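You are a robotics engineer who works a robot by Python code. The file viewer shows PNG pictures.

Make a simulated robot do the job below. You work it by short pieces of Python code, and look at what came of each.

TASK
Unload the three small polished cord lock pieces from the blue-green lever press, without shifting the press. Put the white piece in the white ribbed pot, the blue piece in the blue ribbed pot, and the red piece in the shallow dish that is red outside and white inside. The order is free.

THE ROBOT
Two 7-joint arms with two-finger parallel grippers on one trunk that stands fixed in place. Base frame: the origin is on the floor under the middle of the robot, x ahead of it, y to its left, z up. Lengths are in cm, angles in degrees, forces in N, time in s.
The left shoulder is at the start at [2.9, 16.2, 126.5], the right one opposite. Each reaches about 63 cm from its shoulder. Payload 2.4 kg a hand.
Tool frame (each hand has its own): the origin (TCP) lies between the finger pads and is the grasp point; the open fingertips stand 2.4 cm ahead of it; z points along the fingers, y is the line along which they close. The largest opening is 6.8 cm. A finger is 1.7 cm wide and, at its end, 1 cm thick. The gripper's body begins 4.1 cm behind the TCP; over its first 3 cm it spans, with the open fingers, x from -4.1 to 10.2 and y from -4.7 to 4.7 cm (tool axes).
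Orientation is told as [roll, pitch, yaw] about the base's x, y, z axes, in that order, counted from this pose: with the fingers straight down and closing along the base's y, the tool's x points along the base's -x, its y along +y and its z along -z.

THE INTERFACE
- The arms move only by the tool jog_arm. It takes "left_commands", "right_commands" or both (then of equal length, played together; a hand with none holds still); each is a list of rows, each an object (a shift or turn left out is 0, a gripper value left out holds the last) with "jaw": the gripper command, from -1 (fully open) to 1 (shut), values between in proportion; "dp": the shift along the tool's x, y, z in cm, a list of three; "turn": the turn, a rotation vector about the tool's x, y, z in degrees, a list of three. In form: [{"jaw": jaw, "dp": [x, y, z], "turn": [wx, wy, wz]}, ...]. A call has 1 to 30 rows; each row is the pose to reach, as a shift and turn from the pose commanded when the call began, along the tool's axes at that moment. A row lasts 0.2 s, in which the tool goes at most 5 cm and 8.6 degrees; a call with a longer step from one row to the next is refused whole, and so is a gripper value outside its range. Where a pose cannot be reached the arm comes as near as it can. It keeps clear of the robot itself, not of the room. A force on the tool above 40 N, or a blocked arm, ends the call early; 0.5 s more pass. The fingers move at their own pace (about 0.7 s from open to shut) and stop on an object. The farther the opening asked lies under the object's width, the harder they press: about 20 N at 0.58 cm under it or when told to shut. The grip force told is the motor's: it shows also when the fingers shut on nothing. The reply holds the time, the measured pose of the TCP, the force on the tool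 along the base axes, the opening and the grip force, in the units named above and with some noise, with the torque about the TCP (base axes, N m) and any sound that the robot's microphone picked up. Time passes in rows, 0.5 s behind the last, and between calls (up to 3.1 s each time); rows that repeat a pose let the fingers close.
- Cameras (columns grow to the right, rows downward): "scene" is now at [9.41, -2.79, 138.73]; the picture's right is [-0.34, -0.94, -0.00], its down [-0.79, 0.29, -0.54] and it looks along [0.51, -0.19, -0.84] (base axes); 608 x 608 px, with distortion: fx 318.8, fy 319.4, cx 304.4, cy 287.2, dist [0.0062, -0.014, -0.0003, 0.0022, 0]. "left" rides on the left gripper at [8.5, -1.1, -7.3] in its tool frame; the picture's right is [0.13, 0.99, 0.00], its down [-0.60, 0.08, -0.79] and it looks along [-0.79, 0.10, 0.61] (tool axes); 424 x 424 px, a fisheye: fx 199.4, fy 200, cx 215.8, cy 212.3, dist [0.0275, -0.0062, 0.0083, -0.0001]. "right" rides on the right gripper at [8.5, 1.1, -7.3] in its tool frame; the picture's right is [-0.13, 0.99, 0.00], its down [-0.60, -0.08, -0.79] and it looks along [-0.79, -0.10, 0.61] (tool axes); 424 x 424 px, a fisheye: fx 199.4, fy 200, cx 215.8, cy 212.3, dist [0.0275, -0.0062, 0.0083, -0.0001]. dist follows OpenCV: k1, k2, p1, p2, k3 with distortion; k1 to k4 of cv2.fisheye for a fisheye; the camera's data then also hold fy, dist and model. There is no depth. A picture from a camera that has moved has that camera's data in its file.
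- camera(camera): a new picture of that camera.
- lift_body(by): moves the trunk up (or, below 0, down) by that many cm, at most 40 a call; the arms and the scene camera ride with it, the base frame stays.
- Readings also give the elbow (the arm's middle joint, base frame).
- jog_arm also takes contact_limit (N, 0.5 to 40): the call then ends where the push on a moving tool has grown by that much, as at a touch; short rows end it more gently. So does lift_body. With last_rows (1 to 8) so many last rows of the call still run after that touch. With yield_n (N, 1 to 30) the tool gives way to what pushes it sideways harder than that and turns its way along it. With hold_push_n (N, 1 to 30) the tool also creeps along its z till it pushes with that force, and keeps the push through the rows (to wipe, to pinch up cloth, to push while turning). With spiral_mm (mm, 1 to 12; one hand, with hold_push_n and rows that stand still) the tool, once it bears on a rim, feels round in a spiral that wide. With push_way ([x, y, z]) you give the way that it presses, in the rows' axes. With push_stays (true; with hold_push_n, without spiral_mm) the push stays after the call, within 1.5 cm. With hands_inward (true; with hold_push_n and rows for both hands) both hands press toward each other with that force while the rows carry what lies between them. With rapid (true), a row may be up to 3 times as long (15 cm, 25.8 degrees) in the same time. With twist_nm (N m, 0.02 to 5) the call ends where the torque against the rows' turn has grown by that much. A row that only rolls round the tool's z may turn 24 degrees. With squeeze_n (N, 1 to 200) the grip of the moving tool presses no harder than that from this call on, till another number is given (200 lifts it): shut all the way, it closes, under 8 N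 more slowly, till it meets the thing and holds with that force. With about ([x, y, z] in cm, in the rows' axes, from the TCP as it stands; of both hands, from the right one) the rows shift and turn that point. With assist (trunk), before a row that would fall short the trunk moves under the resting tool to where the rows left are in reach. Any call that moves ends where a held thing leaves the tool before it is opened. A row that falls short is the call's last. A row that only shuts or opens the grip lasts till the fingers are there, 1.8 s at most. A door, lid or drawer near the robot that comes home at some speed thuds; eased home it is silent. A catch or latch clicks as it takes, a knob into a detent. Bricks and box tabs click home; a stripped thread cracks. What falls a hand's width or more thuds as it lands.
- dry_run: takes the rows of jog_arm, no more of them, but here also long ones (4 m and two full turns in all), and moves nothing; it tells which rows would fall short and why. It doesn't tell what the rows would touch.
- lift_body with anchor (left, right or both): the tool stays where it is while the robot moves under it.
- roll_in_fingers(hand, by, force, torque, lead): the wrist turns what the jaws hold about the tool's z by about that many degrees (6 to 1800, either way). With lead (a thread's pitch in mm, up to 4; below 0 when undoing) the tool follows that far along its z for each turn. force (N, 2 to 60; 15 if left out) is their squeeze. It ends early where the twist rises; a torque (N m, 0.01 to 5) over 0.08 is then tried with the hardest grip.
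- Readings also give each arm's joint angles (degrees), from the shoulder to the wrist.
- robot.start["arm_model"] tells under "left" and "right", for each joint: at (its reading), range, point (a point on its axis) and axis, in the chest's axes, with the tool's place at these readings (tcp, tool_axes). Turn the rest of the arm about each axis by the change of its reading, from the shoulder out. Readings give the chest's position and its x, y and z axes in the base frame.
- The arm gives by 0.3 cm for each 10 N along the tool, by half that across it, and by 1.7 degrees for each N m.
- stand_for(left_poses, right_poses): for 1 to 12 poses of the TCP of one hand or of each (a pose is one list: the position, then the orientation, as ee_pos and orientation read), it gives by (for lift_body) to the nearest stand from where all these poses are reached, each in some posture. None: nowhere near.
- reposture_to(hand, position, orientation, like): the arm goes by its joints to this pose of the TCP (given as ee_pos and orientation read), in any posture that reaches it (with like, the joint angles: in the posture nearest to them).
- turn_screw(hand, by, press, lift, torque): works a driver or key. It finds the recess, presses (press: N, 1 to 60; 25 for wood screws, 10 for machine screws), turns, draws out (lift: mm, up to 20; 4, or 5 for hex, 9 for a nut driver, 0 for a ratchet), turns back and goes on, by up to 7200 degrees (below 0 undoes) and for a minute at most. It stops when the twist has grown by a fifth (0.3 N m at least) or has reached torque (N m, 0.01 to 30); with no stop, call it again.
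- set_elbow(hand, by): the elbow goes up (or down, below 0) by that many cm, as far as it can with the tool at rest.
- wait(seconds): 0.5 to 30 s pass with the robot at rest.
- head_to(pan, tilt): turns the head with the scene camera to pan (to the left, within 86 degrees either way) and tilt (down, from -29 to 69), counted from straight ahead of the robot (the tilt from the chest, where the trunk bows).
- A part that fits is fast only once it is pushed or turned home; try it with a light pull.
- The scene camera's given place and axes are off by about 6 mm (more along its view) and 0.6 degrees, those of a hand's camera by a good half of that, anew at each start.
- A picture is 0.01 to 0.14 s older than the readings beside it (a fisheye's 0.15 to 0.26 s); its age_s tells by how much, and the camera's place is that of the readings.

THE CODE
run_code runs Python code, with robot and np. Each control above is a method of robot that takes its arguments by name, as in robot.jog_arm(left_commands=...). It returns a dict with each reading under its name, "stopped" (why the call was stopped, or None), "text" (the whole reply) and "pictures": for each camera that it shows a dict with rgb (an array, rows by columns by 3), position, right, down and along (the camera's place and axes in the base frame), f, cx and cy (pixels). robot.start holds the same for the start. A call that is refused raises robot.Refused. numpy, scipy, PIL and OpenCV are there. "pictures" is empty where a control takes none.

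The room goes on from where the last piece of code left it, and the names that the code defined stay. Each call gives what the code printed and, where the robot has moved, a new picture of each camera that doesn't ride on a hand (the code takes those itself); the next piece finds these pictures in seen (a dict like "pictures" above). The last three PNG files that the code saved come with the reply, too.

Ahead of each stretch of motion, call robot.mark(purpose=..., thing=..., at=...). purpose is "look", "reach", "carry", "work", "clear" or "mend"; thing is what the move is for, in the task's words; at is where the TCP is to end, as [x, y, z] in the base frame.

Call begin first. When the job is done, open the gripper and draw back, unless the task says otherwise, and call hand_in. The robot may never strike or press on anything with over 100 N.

Request:
begin()

```text
The code runs in /workdir/runs/start0.
t: 0.0
left_ee_pos: [22.61, -0.07, 92.74]
left_orientation: [0.1, 0.1, 0.0]
left_wrist_force: [-0.1, 0.0, 0.2]
left_wrist_torque: [0.0, 0.01, -0.01]
left_finger_gap: 6.81
left_grip_force: 0.0
left_joint angles: [6.5, -0.2, -41.4, 110.4, 3.0, -113.8, 42.6]
left_elbow: [6.66, 14.15, 102.85]
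right_ee_pos: [22.45, -29.16, 91.52]
right_orientation: [0.0, 0.2, 0.1]
right_wrist_force: [0.4, 0.0, -0.2]
right_wrist_torque: [0.0, 0.02, 0.01]
right_finger_gap: 6.82
right_grip_force: 0.1
right_joint angles: [-15.2, 46.9, 0.6, 114.3, 44.3, -90.3, 17.0]
right_elbow: [0.27, -33.71, 110.09]
trunk travel left (down, up): [-47.8, 37.2]
chest position: [1.15, -0.27, 126.5]
chest axes: [[0.9993, 0.0001, -0.0382], [0.0, 1.0, 0.0019], [0.0382, -0.0019, 0.9993]]
head pan, tilt: [-20.2, 57.0]
at 0 s; pictures: scene
```

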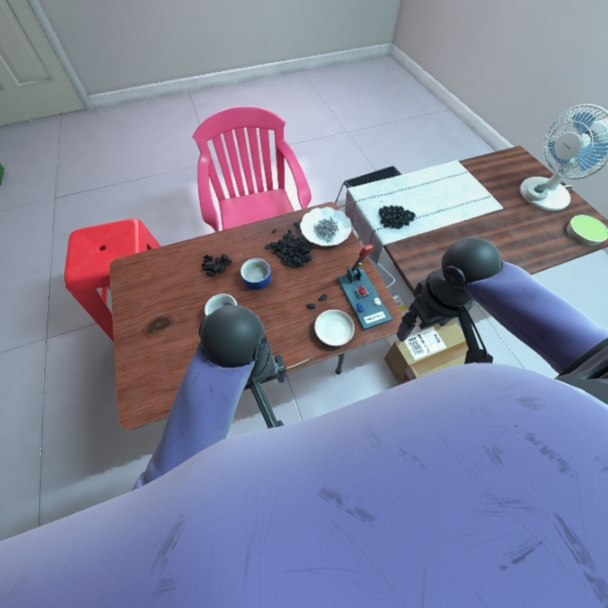

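```python
from PIL import Image
import cv2
print(robot.start.keys())
print(robot.start['arm_model'])
S=robot.camera(camera='scene')['pictures']['scene']
print({k:v for k,v in S.items() if k!='rgb'})
def crop(p,box,s,name):
    im=Image.fromarray(np.asarray(p['rgb']).astype(np.uint8)).crop(box)
    im=im.resize((im.width*s,im.height*s),Image.BICUBIC); im.save(name)
crop(S,(180,190,420,380),5,'s.png')
L=robot.camera(camera='left')['pictures']['left']
R=robot.camera(camera='right')['pictures']['right']
crop(L,(0,0,424,424),2,'l.png');crop(R,(0,0,424,424),2,'r.png')
print({k:v for k,v in L.items() if k!='rgb'})
print({k:v for k,v in R.items() if k!='rgb'})
```

```text
dict_keys(['stopped', 'text', 't', 'left_ee_pos', 'left_orientation', 'left_wrist_force', 'left_wrist_torque', 'left_finger_gap', 'left_grip_force', 'left_joint angles', 'left_elbow', 'right_ee_pos', 'right_orientation', 'right_wrist_force', 'right_wrist_torque', 'right_finger_gap', 'right_grip_force', 'right_joint angles', 'right_elbow', 'trunk travel left (down, up)', 'chest position', 'chest axes', 'head pan, tilt', 'pictures', 'arm_model'])
{'left': {'at': [6.48, -0.22, -41.41, 110.45, 3.01, -113.8, 42.56], 'range': [[-66.0, 170.0], [-23.0, 147.0], [-147.0, 147.0], [2.0, 144.0], [-164.0, 164.0], [-115.0, 115.0], [-172.0, 172.0]], 'point': [[1.7, 10.35, 0.0], [1.7, 16.46, -0.01], [2.52, 16.42, -7.14], [6.4, 14.59, -23.53], [12.01, 9.61, -22.84], [21.88, 0.33, -16.36], [22.1, 0.32, -21.86]], 'axis': [[-0.0001, -1.0, 0.0019], [0.9933, 0.0001, 0.1152], [-0.1152, 0.0057, 0.9933], [-0.6575, -0.75, -0.0719], [-0.6575, 0.6177, -0.4315], [-0.6759, -0.7366, -0.0246], [-0.0394, 0.0028, 0.9992]], 'slides': [False, False, False, False, False, False, False], 'tcp': [22.54, 0.29, -32.95], 'tool_axes': [[-0.9992, 0.0, -0.0394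], [0.0001, 1.0, -0.0028], [0.0394, -0.0028, -0.9992]]}, 'right': {'at': [-15.24, 46.9, 0.63, 114.35, 44.33, -90.27, 17.03], 'range': [[-66.0, 170.0], [-23.0, 147.0], [-147.0, 147.0], [2.0, 144.0], [-164.0, 164.0], [-115.0, 115.0], [-172.0, 172.0]], 'point': [[1.7, -9.87, 0.04], [1.7, -15.98, 0.05], [0.42, -21.23, -4.67], [-0.03, -33.5, -16.36], [7.34, -33.18, -17.91], [21.67, -28.76, -17.29], [21.89, -28.78, -22.79]], 'axis': [[-0.0001, -1.0, 0.0019], [-0.9655, 0.0006, 0.2605], [-0.178, -0.7314, -0.6583], [0.1796, -0.6819, 0.7091], [0.9549, 0.2942, 0.0411], [0.2938, -0.9557, 0.0154], [0.0393, -0.004, -0.9992]], 'slides': [False, False, False, False, False, False, False], 'tcp': [22.33, -28.83, -33.88], 'tool_axes': [[-0.9992, -0.0013, -0.0393], [-0.0012, 1.0, -0.004], [0.0393, -0.004, -0.9992]]}}
{'position': array([  9.41,  -2.79, 138.73]), 'right': array([-0.3448, -0.9387, -0.001 ]), 'down': array([-0.7889,  0.2904, -0.5416]), 'along': array([ 0.5087, -0.186 , -0.8406]), 'f': 318.8, 'cx': 304.4, 'cy': 287.2, 'fy': 319.4, 'dist': array([ 0.0062, -0.014 , -0.0003,  0.0022,  0.    ]), 'model': 'radial', 'age_s': 0.04}
{'position': array([14.16, -1.35, 99.98]), 'right': array([-0.1293,  0.9916, -0.    ]), 'down': array([0.6053, 0.079 , 0.792 ]), 'along': array([ 0.7854,  0.1024, -0.6104]), 'f': 199.4, 'cx': 215.8, 'cy': 212.3, 'fy': 200.0, 'dist': array([ 0.0275, -0.0062,  0.0083, -0.0001]), 'model': 'fisheye', 'age_s': 0.181}
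{'position': array([ 13.93, -28.3 ,  99.02]), 'right': array([ 1.274e-01,  9.919e-01, -3.000e-04]), 'down': array([ 0.6046, -0.0775,  0.7927]), 'along': array([ 0.7863, -0.1011, -0.6096]), 'f': 199.4, 'cx': 215.8, 'cy': 212.3, 'fy': 200.0, 'dist': array([ 0.0275, -0.0062,  0.0083, -0.0001]), 'model': 'fisheye', 'age_s': 0.197}
at 0 s; pictures: s.png, l.png, r.png
```

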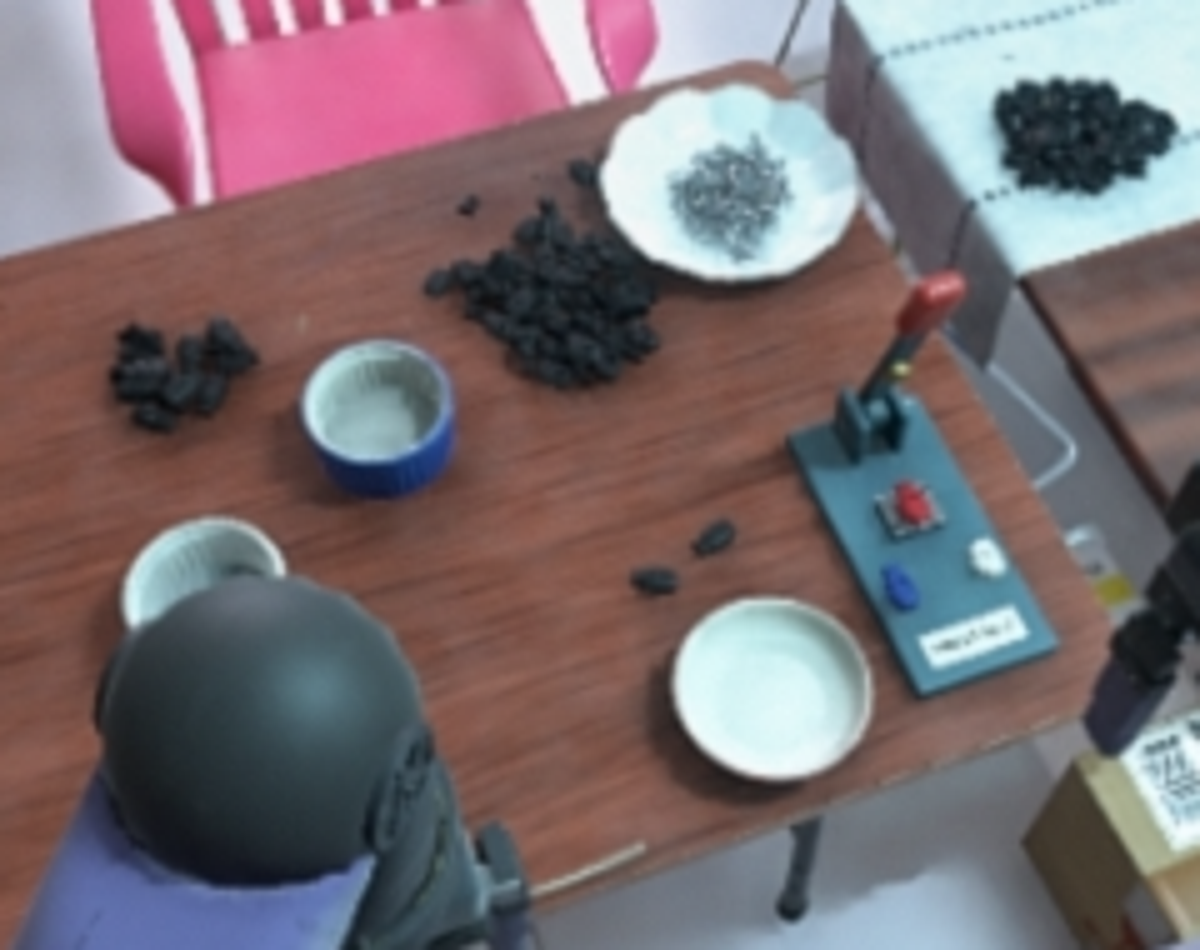

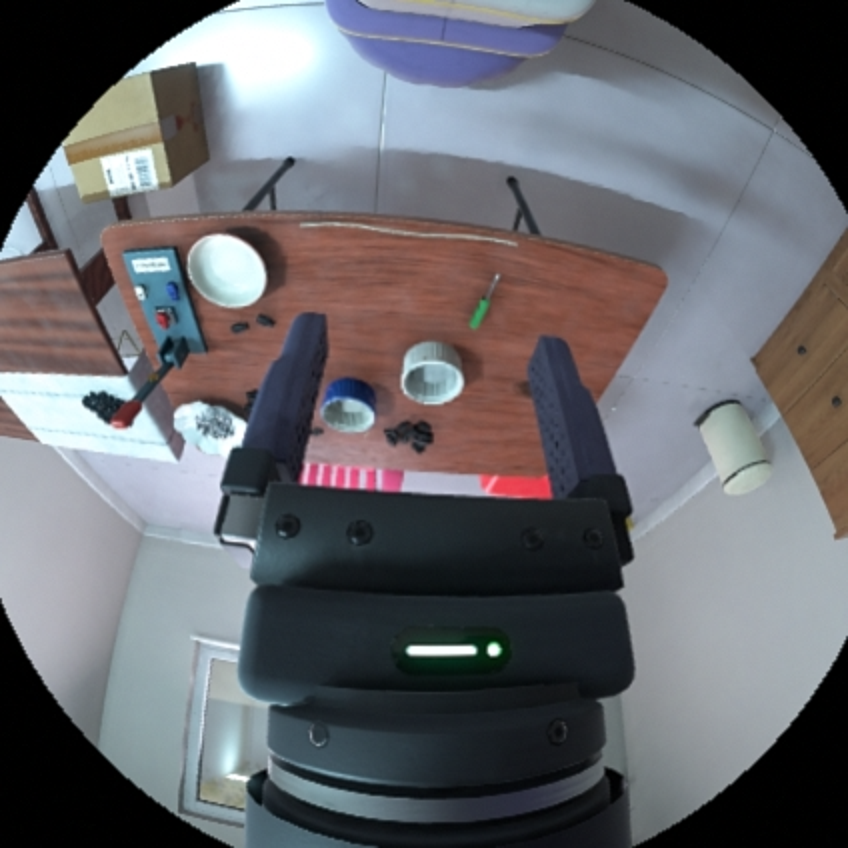

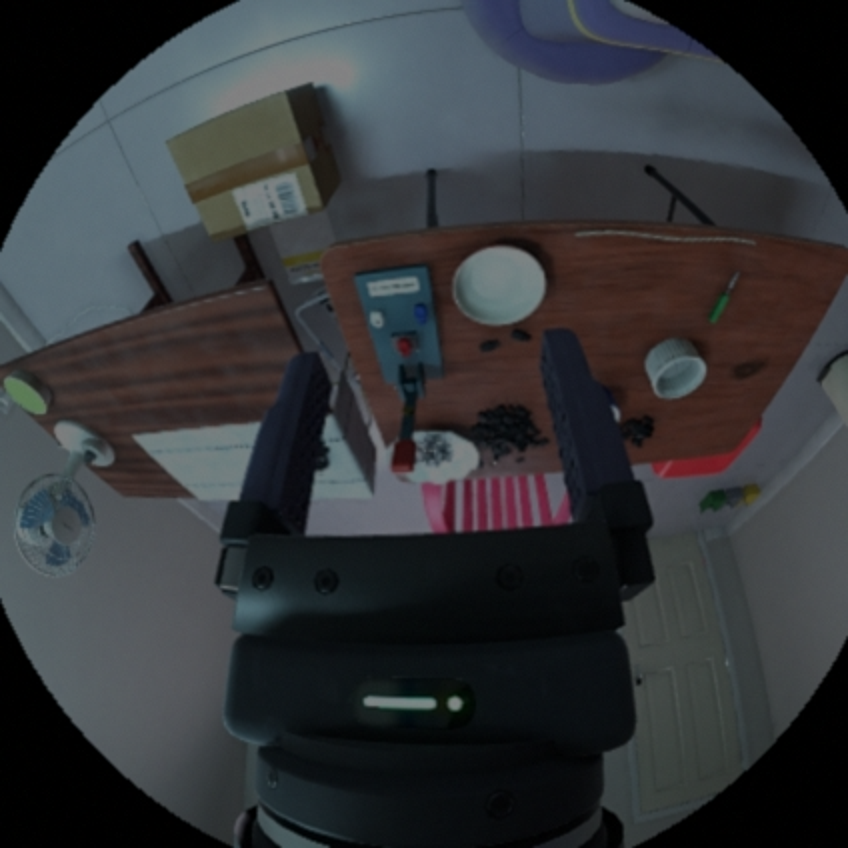

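```python
def avg(cam,n=6):
    ps=[robot.camera(camera=cam)['pictures'][cam] for i in range(n)]
    p=dict(ps[-1]); p['rgb']=np.mean([np.asarray(q['rgb']).astype(float) for q in ps],0)
    for k in ['position','right','down','along']:
        p[k]=np.mean([q[k] for q in ps],0)
    return p
from PIL import ImageDraw
def crop(p,box,s,name,gain=1,gamma=1,step=10,pts=None):
    a=np.clip(np.asarray(p['rgb']).astype(float)*gain/255,0,1)**gamma*255
    im=Image.fromarray(a.astype(np.uint8)).crop(box)
    im=im.resize((im.width*s,im.height*s),Image.BICUBIC)
    d=ImageDraw.Draw(im)
    for u in range((box[0]//step+1)*step,box[2],step):
        x=(u-box[0]+.5)*s; d.line([x,0,x,8],fill='yellow'); d.text((x-8,10),str(u),fill='yellow')
    for v in range((box[1]//step+1)*step,box[3],step):
        y=(v-box[1]+.5)*s; d.line([0,y,8,y],fill='yellow'); d.text((10,y-5),str(v),fill='yellow')
    if pts is not None:
        for u,v in pts:
            x=(u-box[0]+.5)*s;y=(v-box[1]+.5)*s
            d.ellipse([x-2,y-2,x+2,y+2],fill='lime')
    im.save(name)
def K(p): return np.array([[p['f'],0,p['cx']],[0,p['fy'],p['cy']],[0,0,1.]])
def RC(p): return np.array([p['right'],p['down'],p['along']]).T
def ray(p,uv):
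    a=np.array([[uv]],float)
    if p['model']=='fisheye': n=cv2.fisheye.undistortPoints(a,K(p),np.array(p['dist'],float))[0,0]
    else: n=cv2.undistortPoints(a,K(p),np.array(p['dist'],float))[0,0]
    d=RC(p)@np.array([n[0],n[1],1]); return np.array(p['position']),d/np.linalg.norm(d)
def proj(p,X):
    c=RC(p).T@(np.array(X,float)-p['position'])
    if p['model']=='fisheye':
        r=np.hypot(c[0],c[1]);t=np.arctan2(r,c[2]);k=p['dist']
        td=t*(1+k[0]*t**2+k[1]*t**4+k[2]*t**6+k[3]*t**8)
        return np.array([p['cx']+p['f']*td*c[0]/r,p['cy']+p['fy']*td*c[1]/r])
    return cv2.projectPoints(c[None],np.zeros(3),np.zeros(3),K(p),np.array(p['dist'],float))[0][0,0]
def tri(obs):
    A=np.zeros((3,3));b=np.zeros(3)
    for p,uv in obs:
        o,d=ray(p,uv);M=np.eye(3)-np.outer(d,d);A+=M;b+=M@o
    X=np.linalg.solve(A,b)
    return X.round(2),[ (proj(p,X)-uv).round(1) for p,uv in obs]
def onz(p,uv,z):
    o,d=ray(p,uv); return (o+d*(z-o[2])/d[2]).round(2)
S0=avg('scene');L0=avg('left');R0=avg('right')
crop(S0,(300,235,410,355),9,'s.png')
crop(L0,(45,105,145,225),9,'l.png')
crop(R0,(165,115,285,245),8,'r.png',gain=1.8)
```

```text
at 0 s; pictures: s.png, l.png, r.png
```

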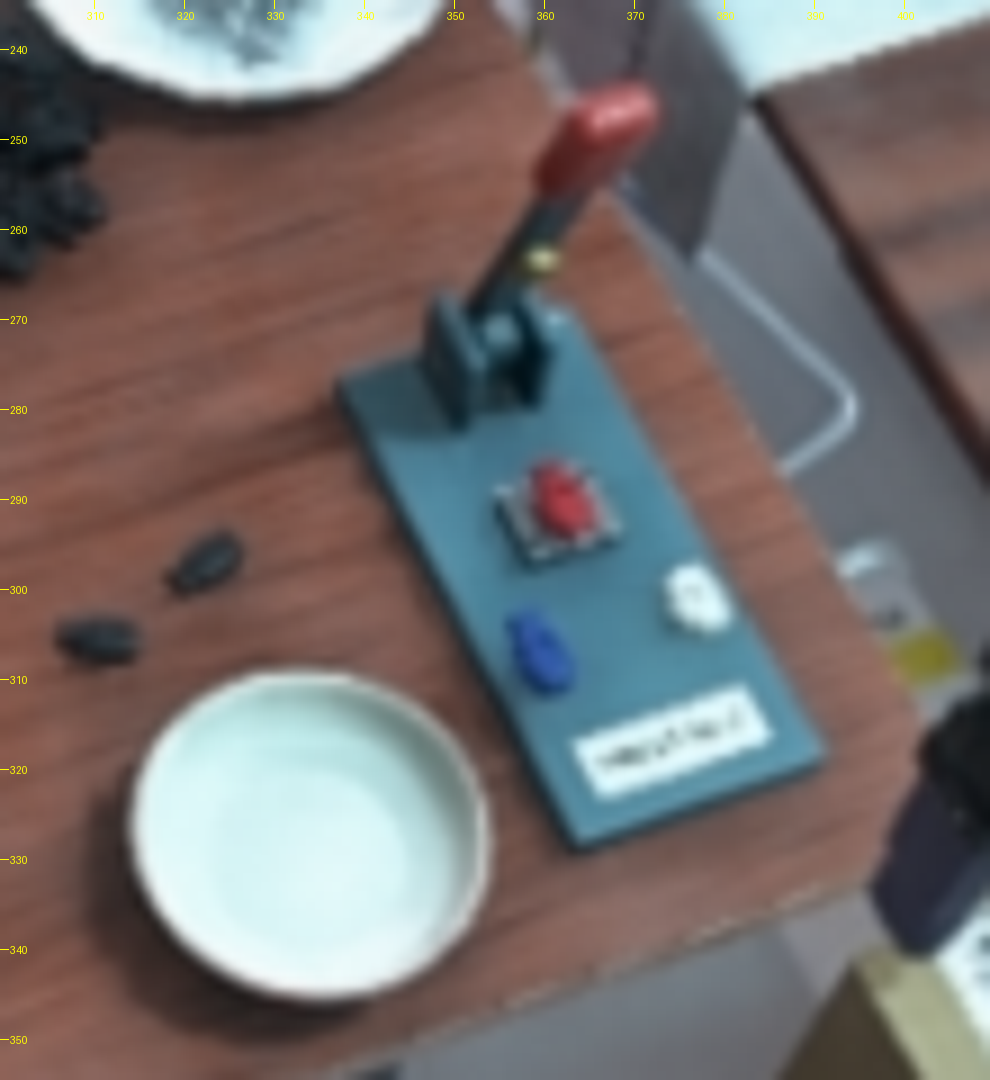

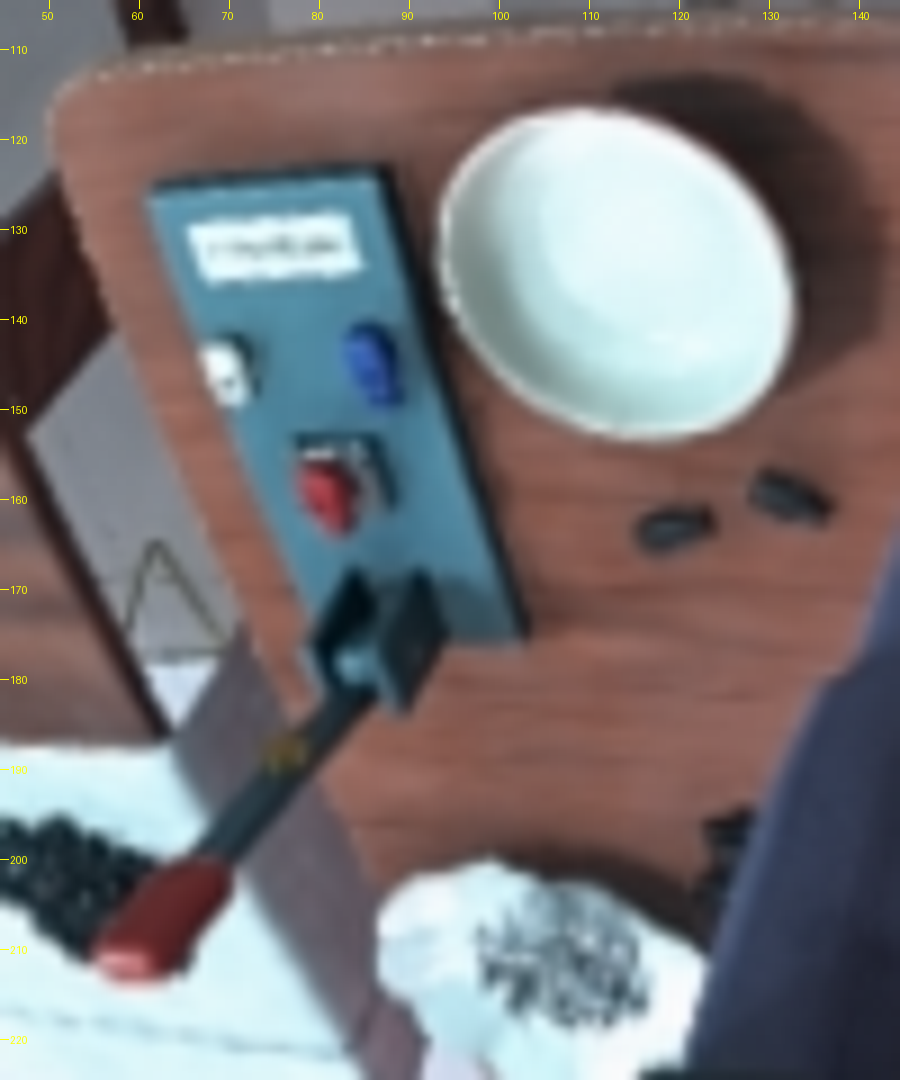

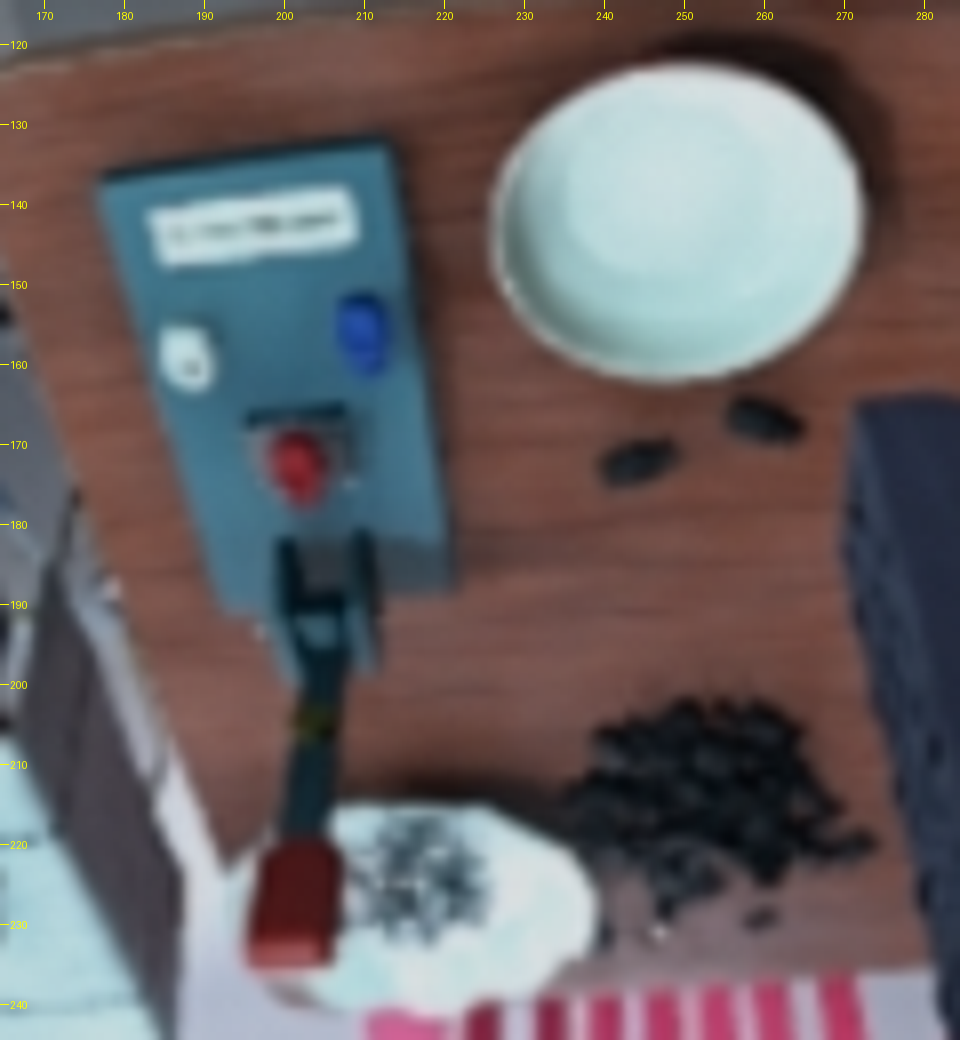

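```python
def px(box,s): return lambda x,y: np.array([box[0]+x/s-.5,box[1]+y/s-.5])
s_=px((300,235),9);l_=px((45,105),9);r_=px((165,115),8)
feat={
'nearL':((578,840),(378,178),(387,147)),
'nearR':((824,751),(149,191),(98,185)),
'farL':((340,381),(521,645),(455,592)),
'white':((698,598),(226,372),(186,358)),
'blue':((541,650),(372,363),(364,331)),
'red':((563,500),(326,494),(298,466)),
'brass':((541,259),(284,754),(313,720)),
'top':((617,105),(133,967),(291,952)),
'blk1':((206,563),(675,528),(638,462)),
'blk2':((98,640),(790,496),(764,419)),
'dish':((311,833),(617,273),(678,222)),
'lab1':((600,799),(353,214),(350,187)),
'lab2':((773,738),(186,223),(148,209)),
'lab3':((745,684),(205,284),(161,267)),
'lab4':((571,741),(366,270),(359,243)),
}
for k,(a,b,c) in feat.items():
    print(k,*tri([(S0,s_(*a)),(L0,l_(*b)),(R0,r_(*c))]), tri([(L0,l_(*b)),(R0,r_(*c))])[0])
crop(S0,(190,240,290,330),9,'s.png')
crop(L0,(150,155,250,235),9,'l.png')
crop(R0,(290,150,370,230),9,'r.png',gain=1.8)
```

```text
nearL [ 39.19 -32.48  55.47] [array([3. , 5.1]), array([2.2, 3.7]), array([-0.8,  2.3])] [ 37.58 -32.06  56.74]
nearR [ 39.33 -41.64  55.17] [array([3.8, 5. ]), array([2.4, 3.7]), array([-0.2,  2.2])] [ 37.62 -40.96  56.54]
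farL [ 58.7  -32.65  55.24] [array([2.3, 3. ]), array([2.3, 3. ]), array([-1.1,  0.5])] [ 56.13 -32.06  57.07]
white [ 45.7  -40.12  56.17] [array([3.5, 4. ]), array([2.7, 3.2]), array([-0.4,  1.5])] [ 43.71 -39.41  57.76]
blue [ 45.64 -34.23  56.03] [array([3. , 4.6]), array([2.6, 3.5]), array([-1.1,  1.9])] [ 43.55 -33.6   57.69]
red [ 50.38 -37.23  56.86] [array([3.1, 3.9]), array([2.8, 3.2]), array([-0.9,  1.3])] [ 48.01 -36.46  58.65]
brass [ 55.49 -37.43  64.04] [array([2.3, 3.4]), array([2.6, 3. ]), array([-1.4,  0.9])] [ 52.9  -36.52  65.6 ]
top [ 53.48 -37.23  74.39] [array([2.6, 2.8]), array([2.8, 3. ]), array([-1.1,  0.3])] [ 51.29 -36.49  75.35]
blk1 [ 53.47 -25.4   54.65] [array([2., 4.]), array([2.2, 3.5]), array([-1.6,  1. ])] [ 51.08 -25.05  56.44]
blk2 [ 51.75 -20.81  54.86] [array([2. , 4.3]), array([2.2, 3.7]), array([-1.7,  1.2])] [ 49.43 -20.64  56.59]
dish [ 41.58 -23.98  57.43] [array([2.3, 5.2]), array([2.1, 4.1]), array([-1.5,  2.1])] [ 39.87 -23.74  58.69]
lab1 [ 40.42 -33.83  55.4 ] [array([2.8, 4.6]), array([2.1, 3.5]), array([-0.8,  1.9])] [ 38.82 -33.36  56.69]
lab2 [ 40.27 -40.17  55.55] [array([3.7, 4.7]), array([2.5, 3.4]), array([-0.2,  2.3])] [ 38.57 -39.54  56.93]
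lab3 [ 42.54 -40.31  55.46] [array([3.4, 4.2]), array([2.5, 3. ]), array([-0.3,  2. ])] [ 40.8  -39.65  56.91]
lab4 [ 42.54 -33.89  55.41] [array([3. , 4.7]), array([2.4, 3.7]), array([-0.9,  1.9])] [ 40.71 -33.36  56.88]
at 0 s; pictures: s.png, l.png, r.png
```

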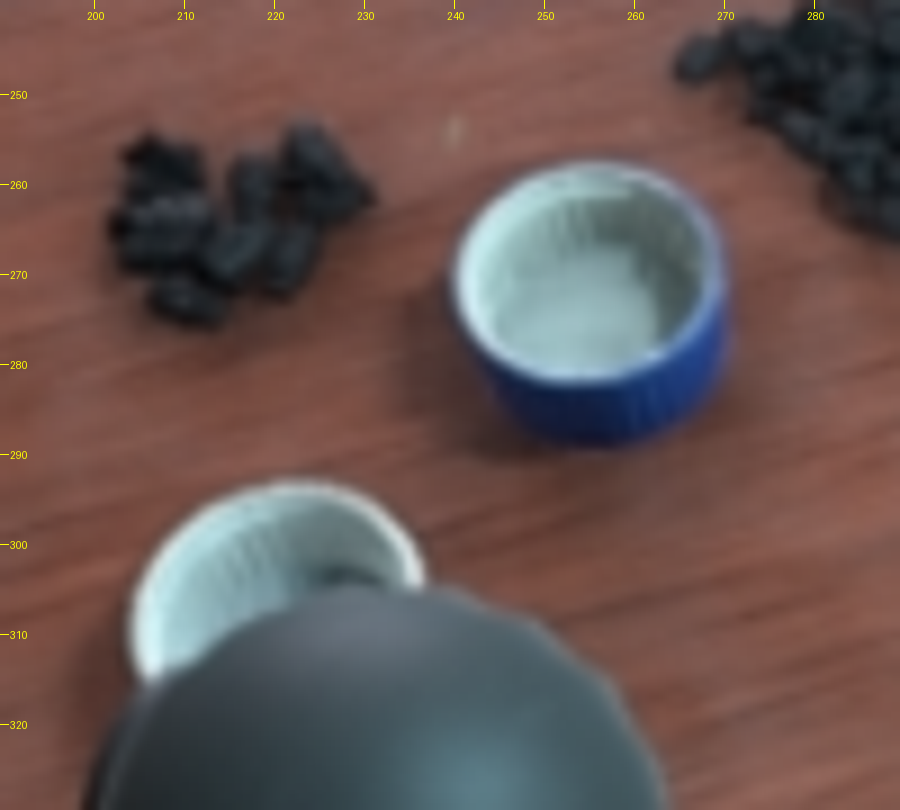

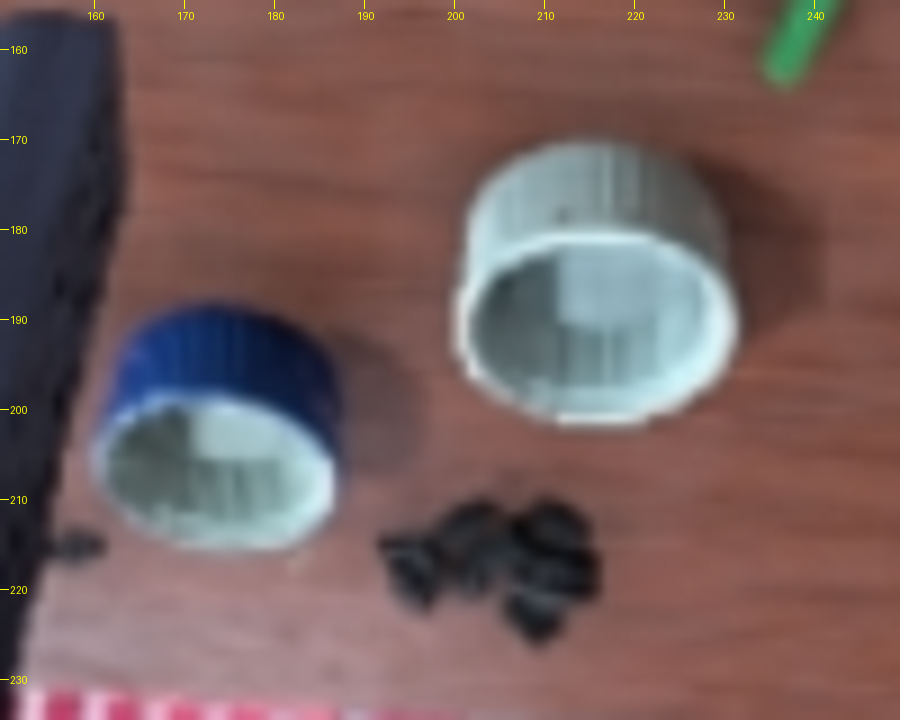

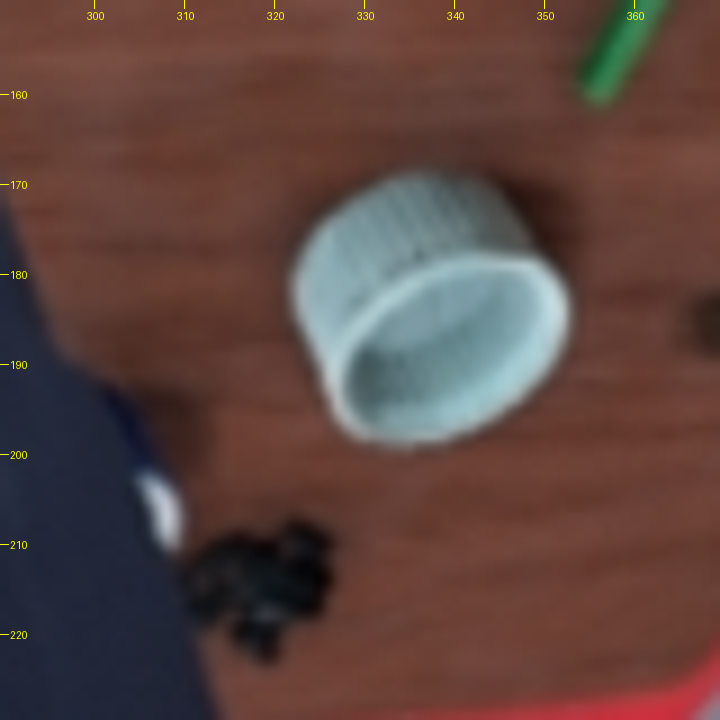

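```python
crop(S0,(90,180,500,450),3,'s.png',step=20)
crop(L0,(0,0,360,270),4,'l.png',step=20)
crop(R0,(64,20,424,290),4,'r.png',gain=2.0,step=20)
poses=[[45,-40,58.5,0,0,0],[45,-34,58.5,0,0,0],[50,-37,59,0,0,0],[41,-24,58,0,0,0],[59,-8,60,0,0,0],[52,4,60,0,0,0],[59,-8,68,0,0,0],[52,4,68,0,0,0]]
print(robot.stand_for(right_poses=poses))
print(robot.stand_for(right_poses=poses[:4]))
print(tri([(S0,px((190,240),9)(588,272)),(L0,px((150,155),9)(216,472))]))
print(tri([(R0,px((290,150),9)(449,349)),(L0,px((150,155),9)(596,326))]))
```

```text
{'stopped': None, 'text': 'by: None', 'by': None, 'pictures': {}}
{'stopped': None, 'text': 'by: None', 'by': None, 'pictures': {}}
(array([72.9 , -9.16, 53.53]), [array([ 1.6, -0.1]), array([1.3, 0.4])])
(array([55.31,  3.91, 60.88]), [array([ 0. , -1.7]), array([-0.3,  1.7])])
at 0 s; pictures: scene, s.png, l.png, r.png
```

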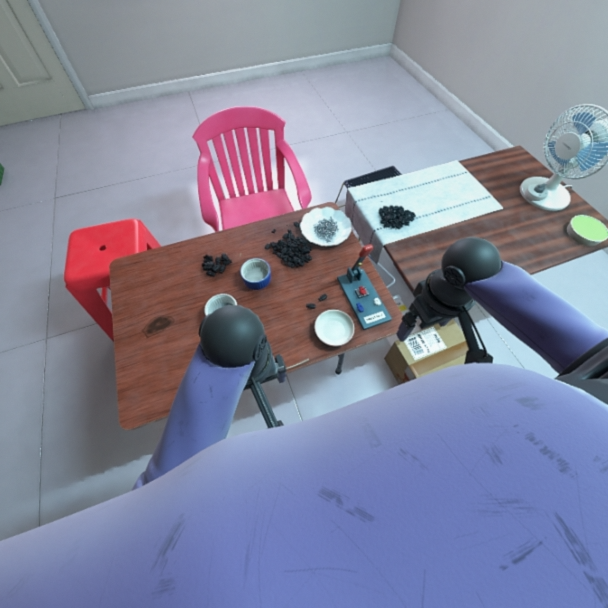

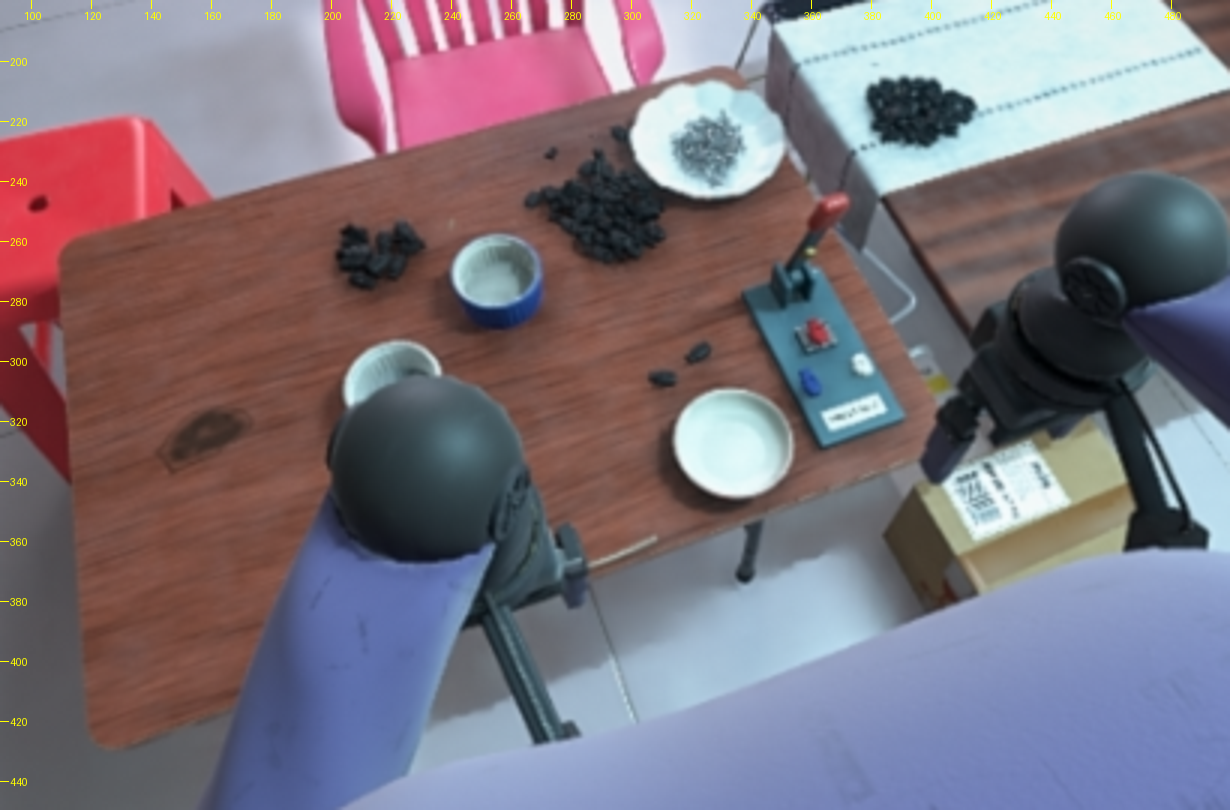

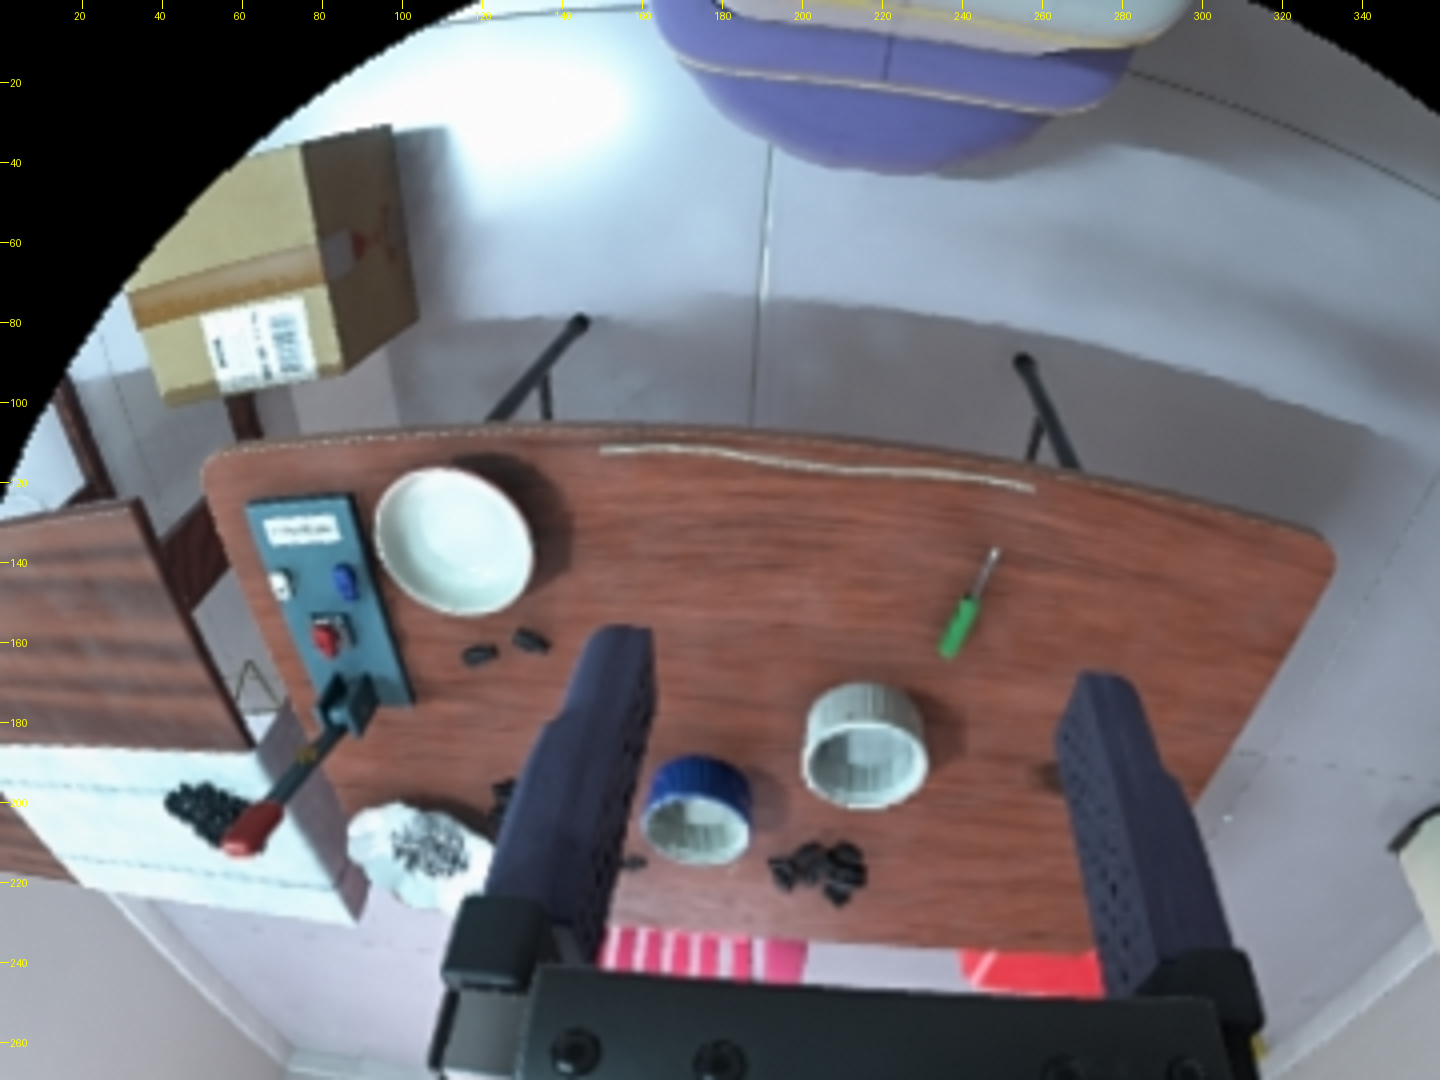

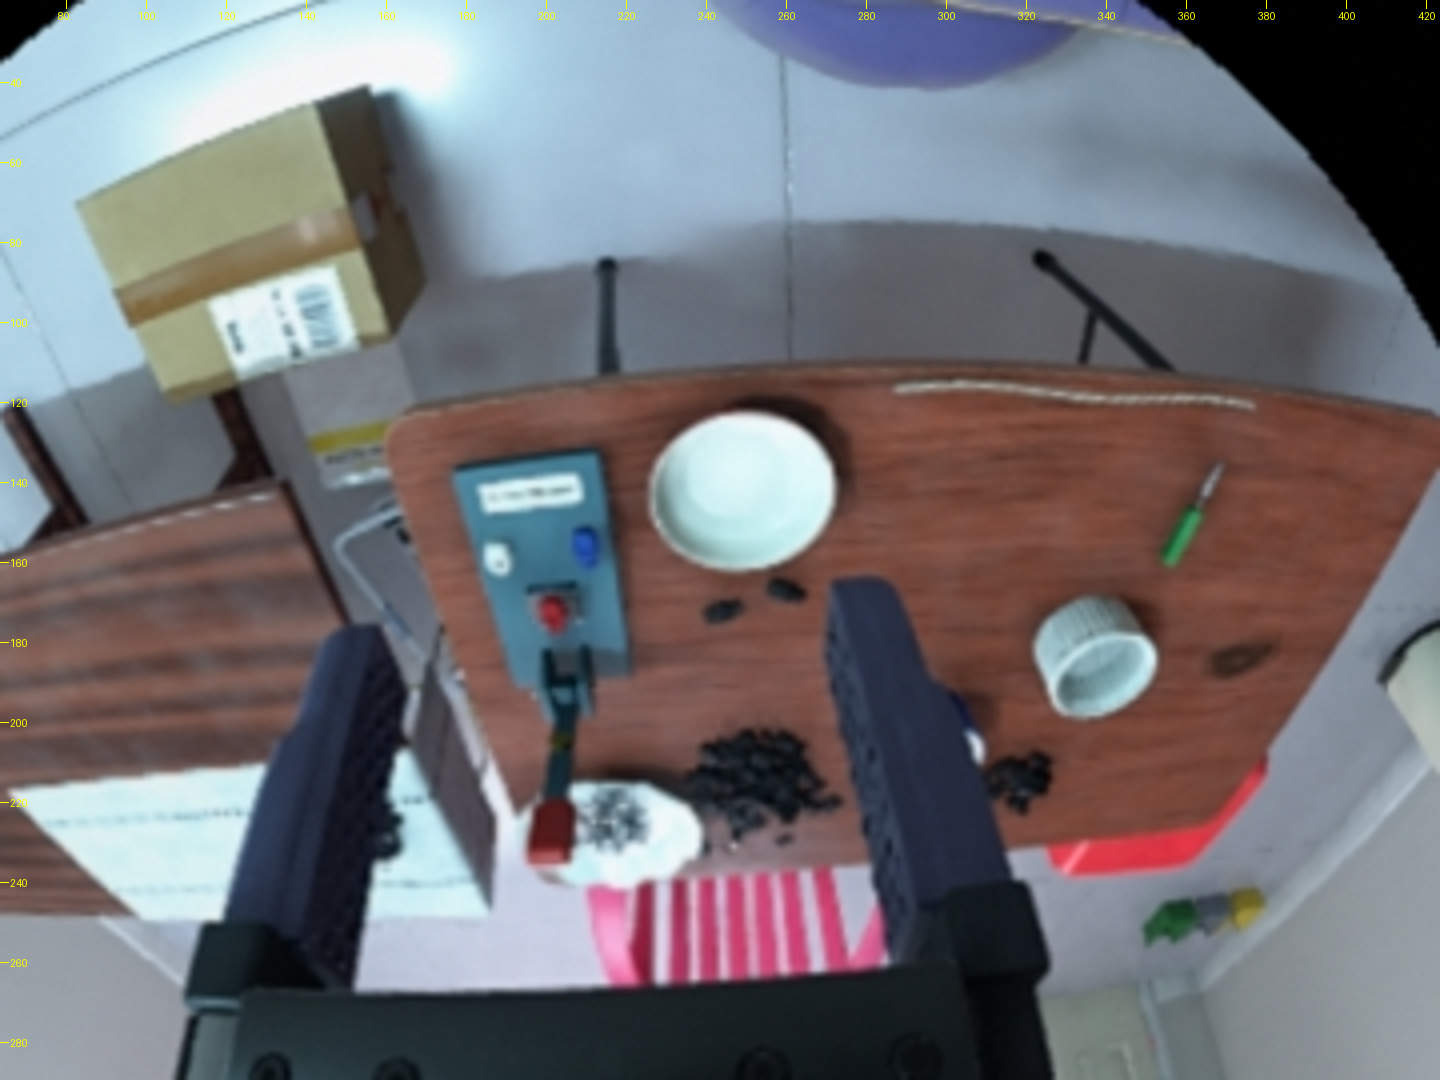

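```python
from scipy.optimize import least_squares
from scipy.spatial.transform import Rotation as Rot
s2=px((90,180),3);l2=px((0,0),4);r2=px((64,20),4)
obs={k:[('S0',s_(*a)),('L0',l_(*b)),('R0',r_(*c))] for k,(a,b,c) in feat.items()}
def add(k,a,b,c):
    obs[k]=[(n,f(*q)) for n,f,q in (('S0',s2,a),('L0',l2,b),('R0',r2,c)) if q is not None]
add('foot1',(744,577),(581,322),(607,264))
add('foot2',None,(1023,360),(1042,258))
add('str1',(656,539),(600,451),(895,390))
add('str2',None,(1035,489),(1254,406))
add('sd1',None,(995,549),(1220,465))
add('sd2',None,(947,655),(1169,562))
add('knot',(205,434),None,(1236,660))
add('box1',(884,536),(419,321),(426,278))
add('box2',None,(391,124),(370,85))
add('box3',None,(301,145),(316,104))
add('box4',(917,486),(343,374),(389,338))
add('box5',None,(168,405),(170,403))
add('t2c',None,(134,501),(279,484))
add('cloth',(882,195),(253,750),None)
add('springs',(708,147),(432,852),(615,819))
obs['bpot']=[('S0',px((190,240),9)(588,272)),('L0',px((150,155),9)(216,472))]
obs['wpot']=[('R0',px((290,150),9)(449,349)),('L0',px((150,155),9)(596,326)),('S0',px((190,240),9)(279,606))]
obs['speck']=[('S0',px((190,240),9)(455,131)),('L0',px((150,155),9)(297,560))]
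obs['corner']=[('S0',np.array([391,56.])),('L0',l2(289,1049))]
obs['doorc']=[('S0',np.array([92,109.])),('R0',r2(1196,976))]
pics={'S0':S0,'L0':L0,'R0':R0}
def corr(p,x):
    q=dict(p);R=RC(p);q['position']=p['position']+R@x[:3]
    R2=R@Rot.from_rotvec(np.radians(x[3:6])).as_matrix()
    q['right'],q['down'],q['along']=R2.T
    return q
def BA(obs,pics,zs={},planes=[],wts={}):
    keys=list(obs)
    X0=[tri([(pics[n],uv) for n,uv in obs[k]])[0] for k in keys]
    ci={'S':0,'L':1,'R':2}
    sig=np.array([.4,.4,.7,.4,.4,.4]+[.22,.22,.35,.25,.25,.25]*2)
    def res(x):
        P={n:corr(p,x[6*ci[n[0]]:6*ci[n[0]]+6]) for n,p in pics.items()}
        X=dict(zip(keys,x[18:].reshape(-1,3)))
        r=[x[:18]/sig]
        for k in keys:
            for n,uv in obs[k]: r.append((proj(P[n],X[k])-uv)/wts.get(k,0.4))
        for k,(z,s) in zs.items(): r.append([(X[k][2]-z)/s])
        for pl,s in planes:
            z=np.array([X[k][2] for k in pl]); r.append((z-z.mean())/s)
        return np.concatenate(r)
    o=least_squares(res,np.r_[np.zeros(18),np.ravel(X0)],loss='soft_l1',f_scale=2,max_nfev=30)
    x=o.x
    P={n:corr(p,x[6*ci[n[0]]:6*ci[n[0]]+6]) for n,p in pics.items()}
    X=dict(zip(keys,x[18:].reshape(-1,3)))
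    print(x[:18].reshape(3,6).round(2))
    for k in keys: print(k,X[k].round(2),[(n,round(np.linalg.norm(proj(P[n],X[k])-uv),1)) for n,uv in obs[k]])
    return x[:18].reshape(3,6),P,X
np.set_printoptions(suppress=True,legacy='1.25')
zs={'foot1':(1,1),'foot2':(1,1),'box1':(0,.5),'box2':(0,.5),'corner':(0,1),'doorc':(0,1)}
planes=[(['nearL','nearR','farL','lab1','lab2','lab3','lab4'],.05),(['str1','str2','knot','speck'],.2)]
wts={'corner':2,'doorc':2,'dish':1,'bpot':.7,'wpot':.7,'springs':1,'knot':1}
cal,P,X=BA(obs,pics,zs,planes,wts)
```

```text
[[-0.    0.73 -0.54 -0.92  0.79 -0.25]
 [-0.09  0.37  0.04 -0.02 -0.    0.11]
 [-0.01 -0.26  0.23  0.02 -0.01 -0.36]]
nearL [ 37.66 -32.17  56.79] [('S0', 0.2), ('L0', 0.2), ('R0', 0.2)]
nearR [ 37.67 -40.93  56.79] [('S0', 0.5), ('L0', 0.5), ('R0', 0.3)]
farL [ 56.26 -32.16  56.81] [('S0', 0.6), ('L0', 0.2), ('R0', 0.7)]
white [ 43.78 -39.42  57.77] [('S0', 0.4), ('L0', 0.1), ('R0', 0.3)]
blue [ 43.78 -33.75  57.53] [('S0', 0.3), ('L0', 0.2), ('R0', 0.2)]
red [ 48.19 -36.54  58.56] [('S0', 0.3), ('L0', 0.2), ('R0', 0.1)]
brass [ 53.   -36.61  65.59] [('S0', 0.4), ('L0', 0.1), ('R0', 0.3)]
top [ 51.23 -36.46  75.41] [('S0', 0.2), ('L0', 0.1), ('R0', 0.0)]
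blk1 [ 51.19 -25.16  56.34] [('S0', 0.1), ('L0', 0.1), ('R0', 0.2)]
blk2 [ 49.64 -20.76  56.38] [('S0', 0.1), ('L0', 0.1), ('R0', 0.0)]
dish [ 40.05 -23.92  58.53] [('S0', 0.3), ('L0', 0.1), ('R0', 0.2)]
lab1 [ 38.81 -33.45  56.8 ] [('S0', 0.3), ('L0', 0.3), ('R0', 0.1)]
lab2 [ 38.75 -39.67  56.8 ] [('S0', 0.2), ('L0', 0.2), ('R0', 0.1)]
lab3 [ 40.9  -39.75  56.81] [('S0', 0.3), ('L0', 0.4), ('R0', 0.0)]
lab4 [ 40.86 -33.5   56.8 ] [('S0', 0.1), ('L0', 0.2), ('R0', 0.1)]
foot1 [ 42.69 -32.59   0.43] [('S0', 0.1), ('L0', 0.1), ('R0', 0.2)]
foot2 [42.46 21.82  1.01] [('L0', 0.2), ('R0', 0.2)]
str1 [ 34.88 -14.46  56.18] [('S0', 0.4), ('L0', 0.3), ('R0', 0.2)]
str2 [34.6  11.53 56.31] [('L0', 0.1), ('R0', 0.2)]
sd1 [39.01  9.95 56.83] [('L0', 0.3), ('R0', 0.3)]
sd2 [47.57  8.59 57.04] [('L0', 0.0), ('R0', 0.0)]
knot [59.04 21.91 56.22] [('S0', 0.4), ('R0', 0.6)]
box1 [ 41.26 -54.83   0.03] [('S0', 0.2), ('L0', 0.6), ('R0', 0.6)]
box2 [ 15.87 -55.56   0.1 ] [('L0', 0.2), ('R0', 0.2)]
box3 [ 15.93 -55.53  19.33] [('L0', 0.0), ('R0', 0.0)]
box4 [ 41.28 -54.86  19.69] [('S0', 0.1), ('L0', 0.4), ('R0', 0.3)]
box5 [ 42.77 -83.7   17.88] [('L0', 0.1), ('R0', 0.1)]
t2c [ 36.75 -52.84  55.73] [('L0', 0.1), ('R0', 0.1)]
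cloth [ 62.61 -51.7   56.72] [('S0', 0.2), ('L0', 0.3)]
springs [ 75.05 -35.83  57.28] [('S0', 0.6), ('L0', 0.3), ('R0', 1.0)]
bpot [64.78 -8.58 60.31] [('S0', 0.1), ('L0', 0.1)]
wpot [55.64  3.87 60.56] [('R0', 0.2), ('L0', 0.4), ('S0', 0.5)]
speck [75.3  -6.08 56.26] [('S0', 0.0), ('L0', 0.1)]
corner [ 303.44 -201.26   -0.33] [('S0', 1.5), ('L0', 1.0)]
doorc [140.62  39.49  54.43] [('S0', 57.2), ('R0', 27.0)]
at 0 s; pictures: none, as the robot has not moved
```

```python
del obs['doorc']; del zs['doorc']
def sf(*p): return robot.stand_for(right_poses=[list(map(float,q)) for q in p])['by']
for nm,pos,yaws in [('white',[43.2,-39.4,59.3],[0]),('blue',[43.2,-33.8,59.3],[0]),('red',[47.6,-36.5,60.2],[0]),('dish',[39.5,-24,59.5],[0]),('wpot',[55,3.9,60],[0,25]),('bpot',[64,-8.6,60],[0,10])]:
    for yaw in yaws:
        print(nm,yaw,[(p,sf(pos+[0,-p,yaw])) for p in (0,10,15,20,25,30,35,40,50)])
print([(p,robot.stand_for(left_poses=[[55,3.9,60,0,-p,-10]])['by']) for p in (0,10,20,30,40)])
```

```text
white 0 [(0, -40.0), (10, -40.0), (15, -40.0), (20, -40.0), (25, -40.0), (30, -40.0), (35, -40.0), (40, -40.0), (50, -40.0)]
blue 0 [(0, -40.0), (10, -40.0), (15, -40.0), (20, -40.0), (25, -40.0), (30, -40.0), (35, -40.0), (40, -40.0), (50, -40.0)]
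red 0 [(0, None), (10, -40.0), (15, -40.0), (20, -40.0), (25, -40.0), (30, -40.0), (35, -40.0), (40, -40.0), (50, -40.0)]
dish 0 [(0, -40.0), (10, -30.0), (15, -30.0), (20, -30.0), (25, -30.0), (30, -30.0), (35, -30.0), (40, -30.0), (50, -30.0)]
wpot 0 [(0, None), (10, None), (15, None), (20, None), (25, None), (30, None), (35, -40.0), (40, -40.0), (50, -40.0)]
wpot 25 [(0, None), (10, None), (15, None), (20, None), (25, None), (30, -40.0), (35, -40.0), (40, -40.0), (50, -40.0)]
bpot 0 [(0, None), (10, None), (15, None), (20, None), (25, None), (30, None), (35, None), (40, None), (50, None)]
bpot 10 [(0, None), (10, None), (15, None), (20, None), (25, None), (30, None), (35, None), (40, None), (50, None)]
[(0, None), (10, None), (20, -40.0), (30, -40.0), (40, -40.0)]
at 0 s; pictures: scene
```

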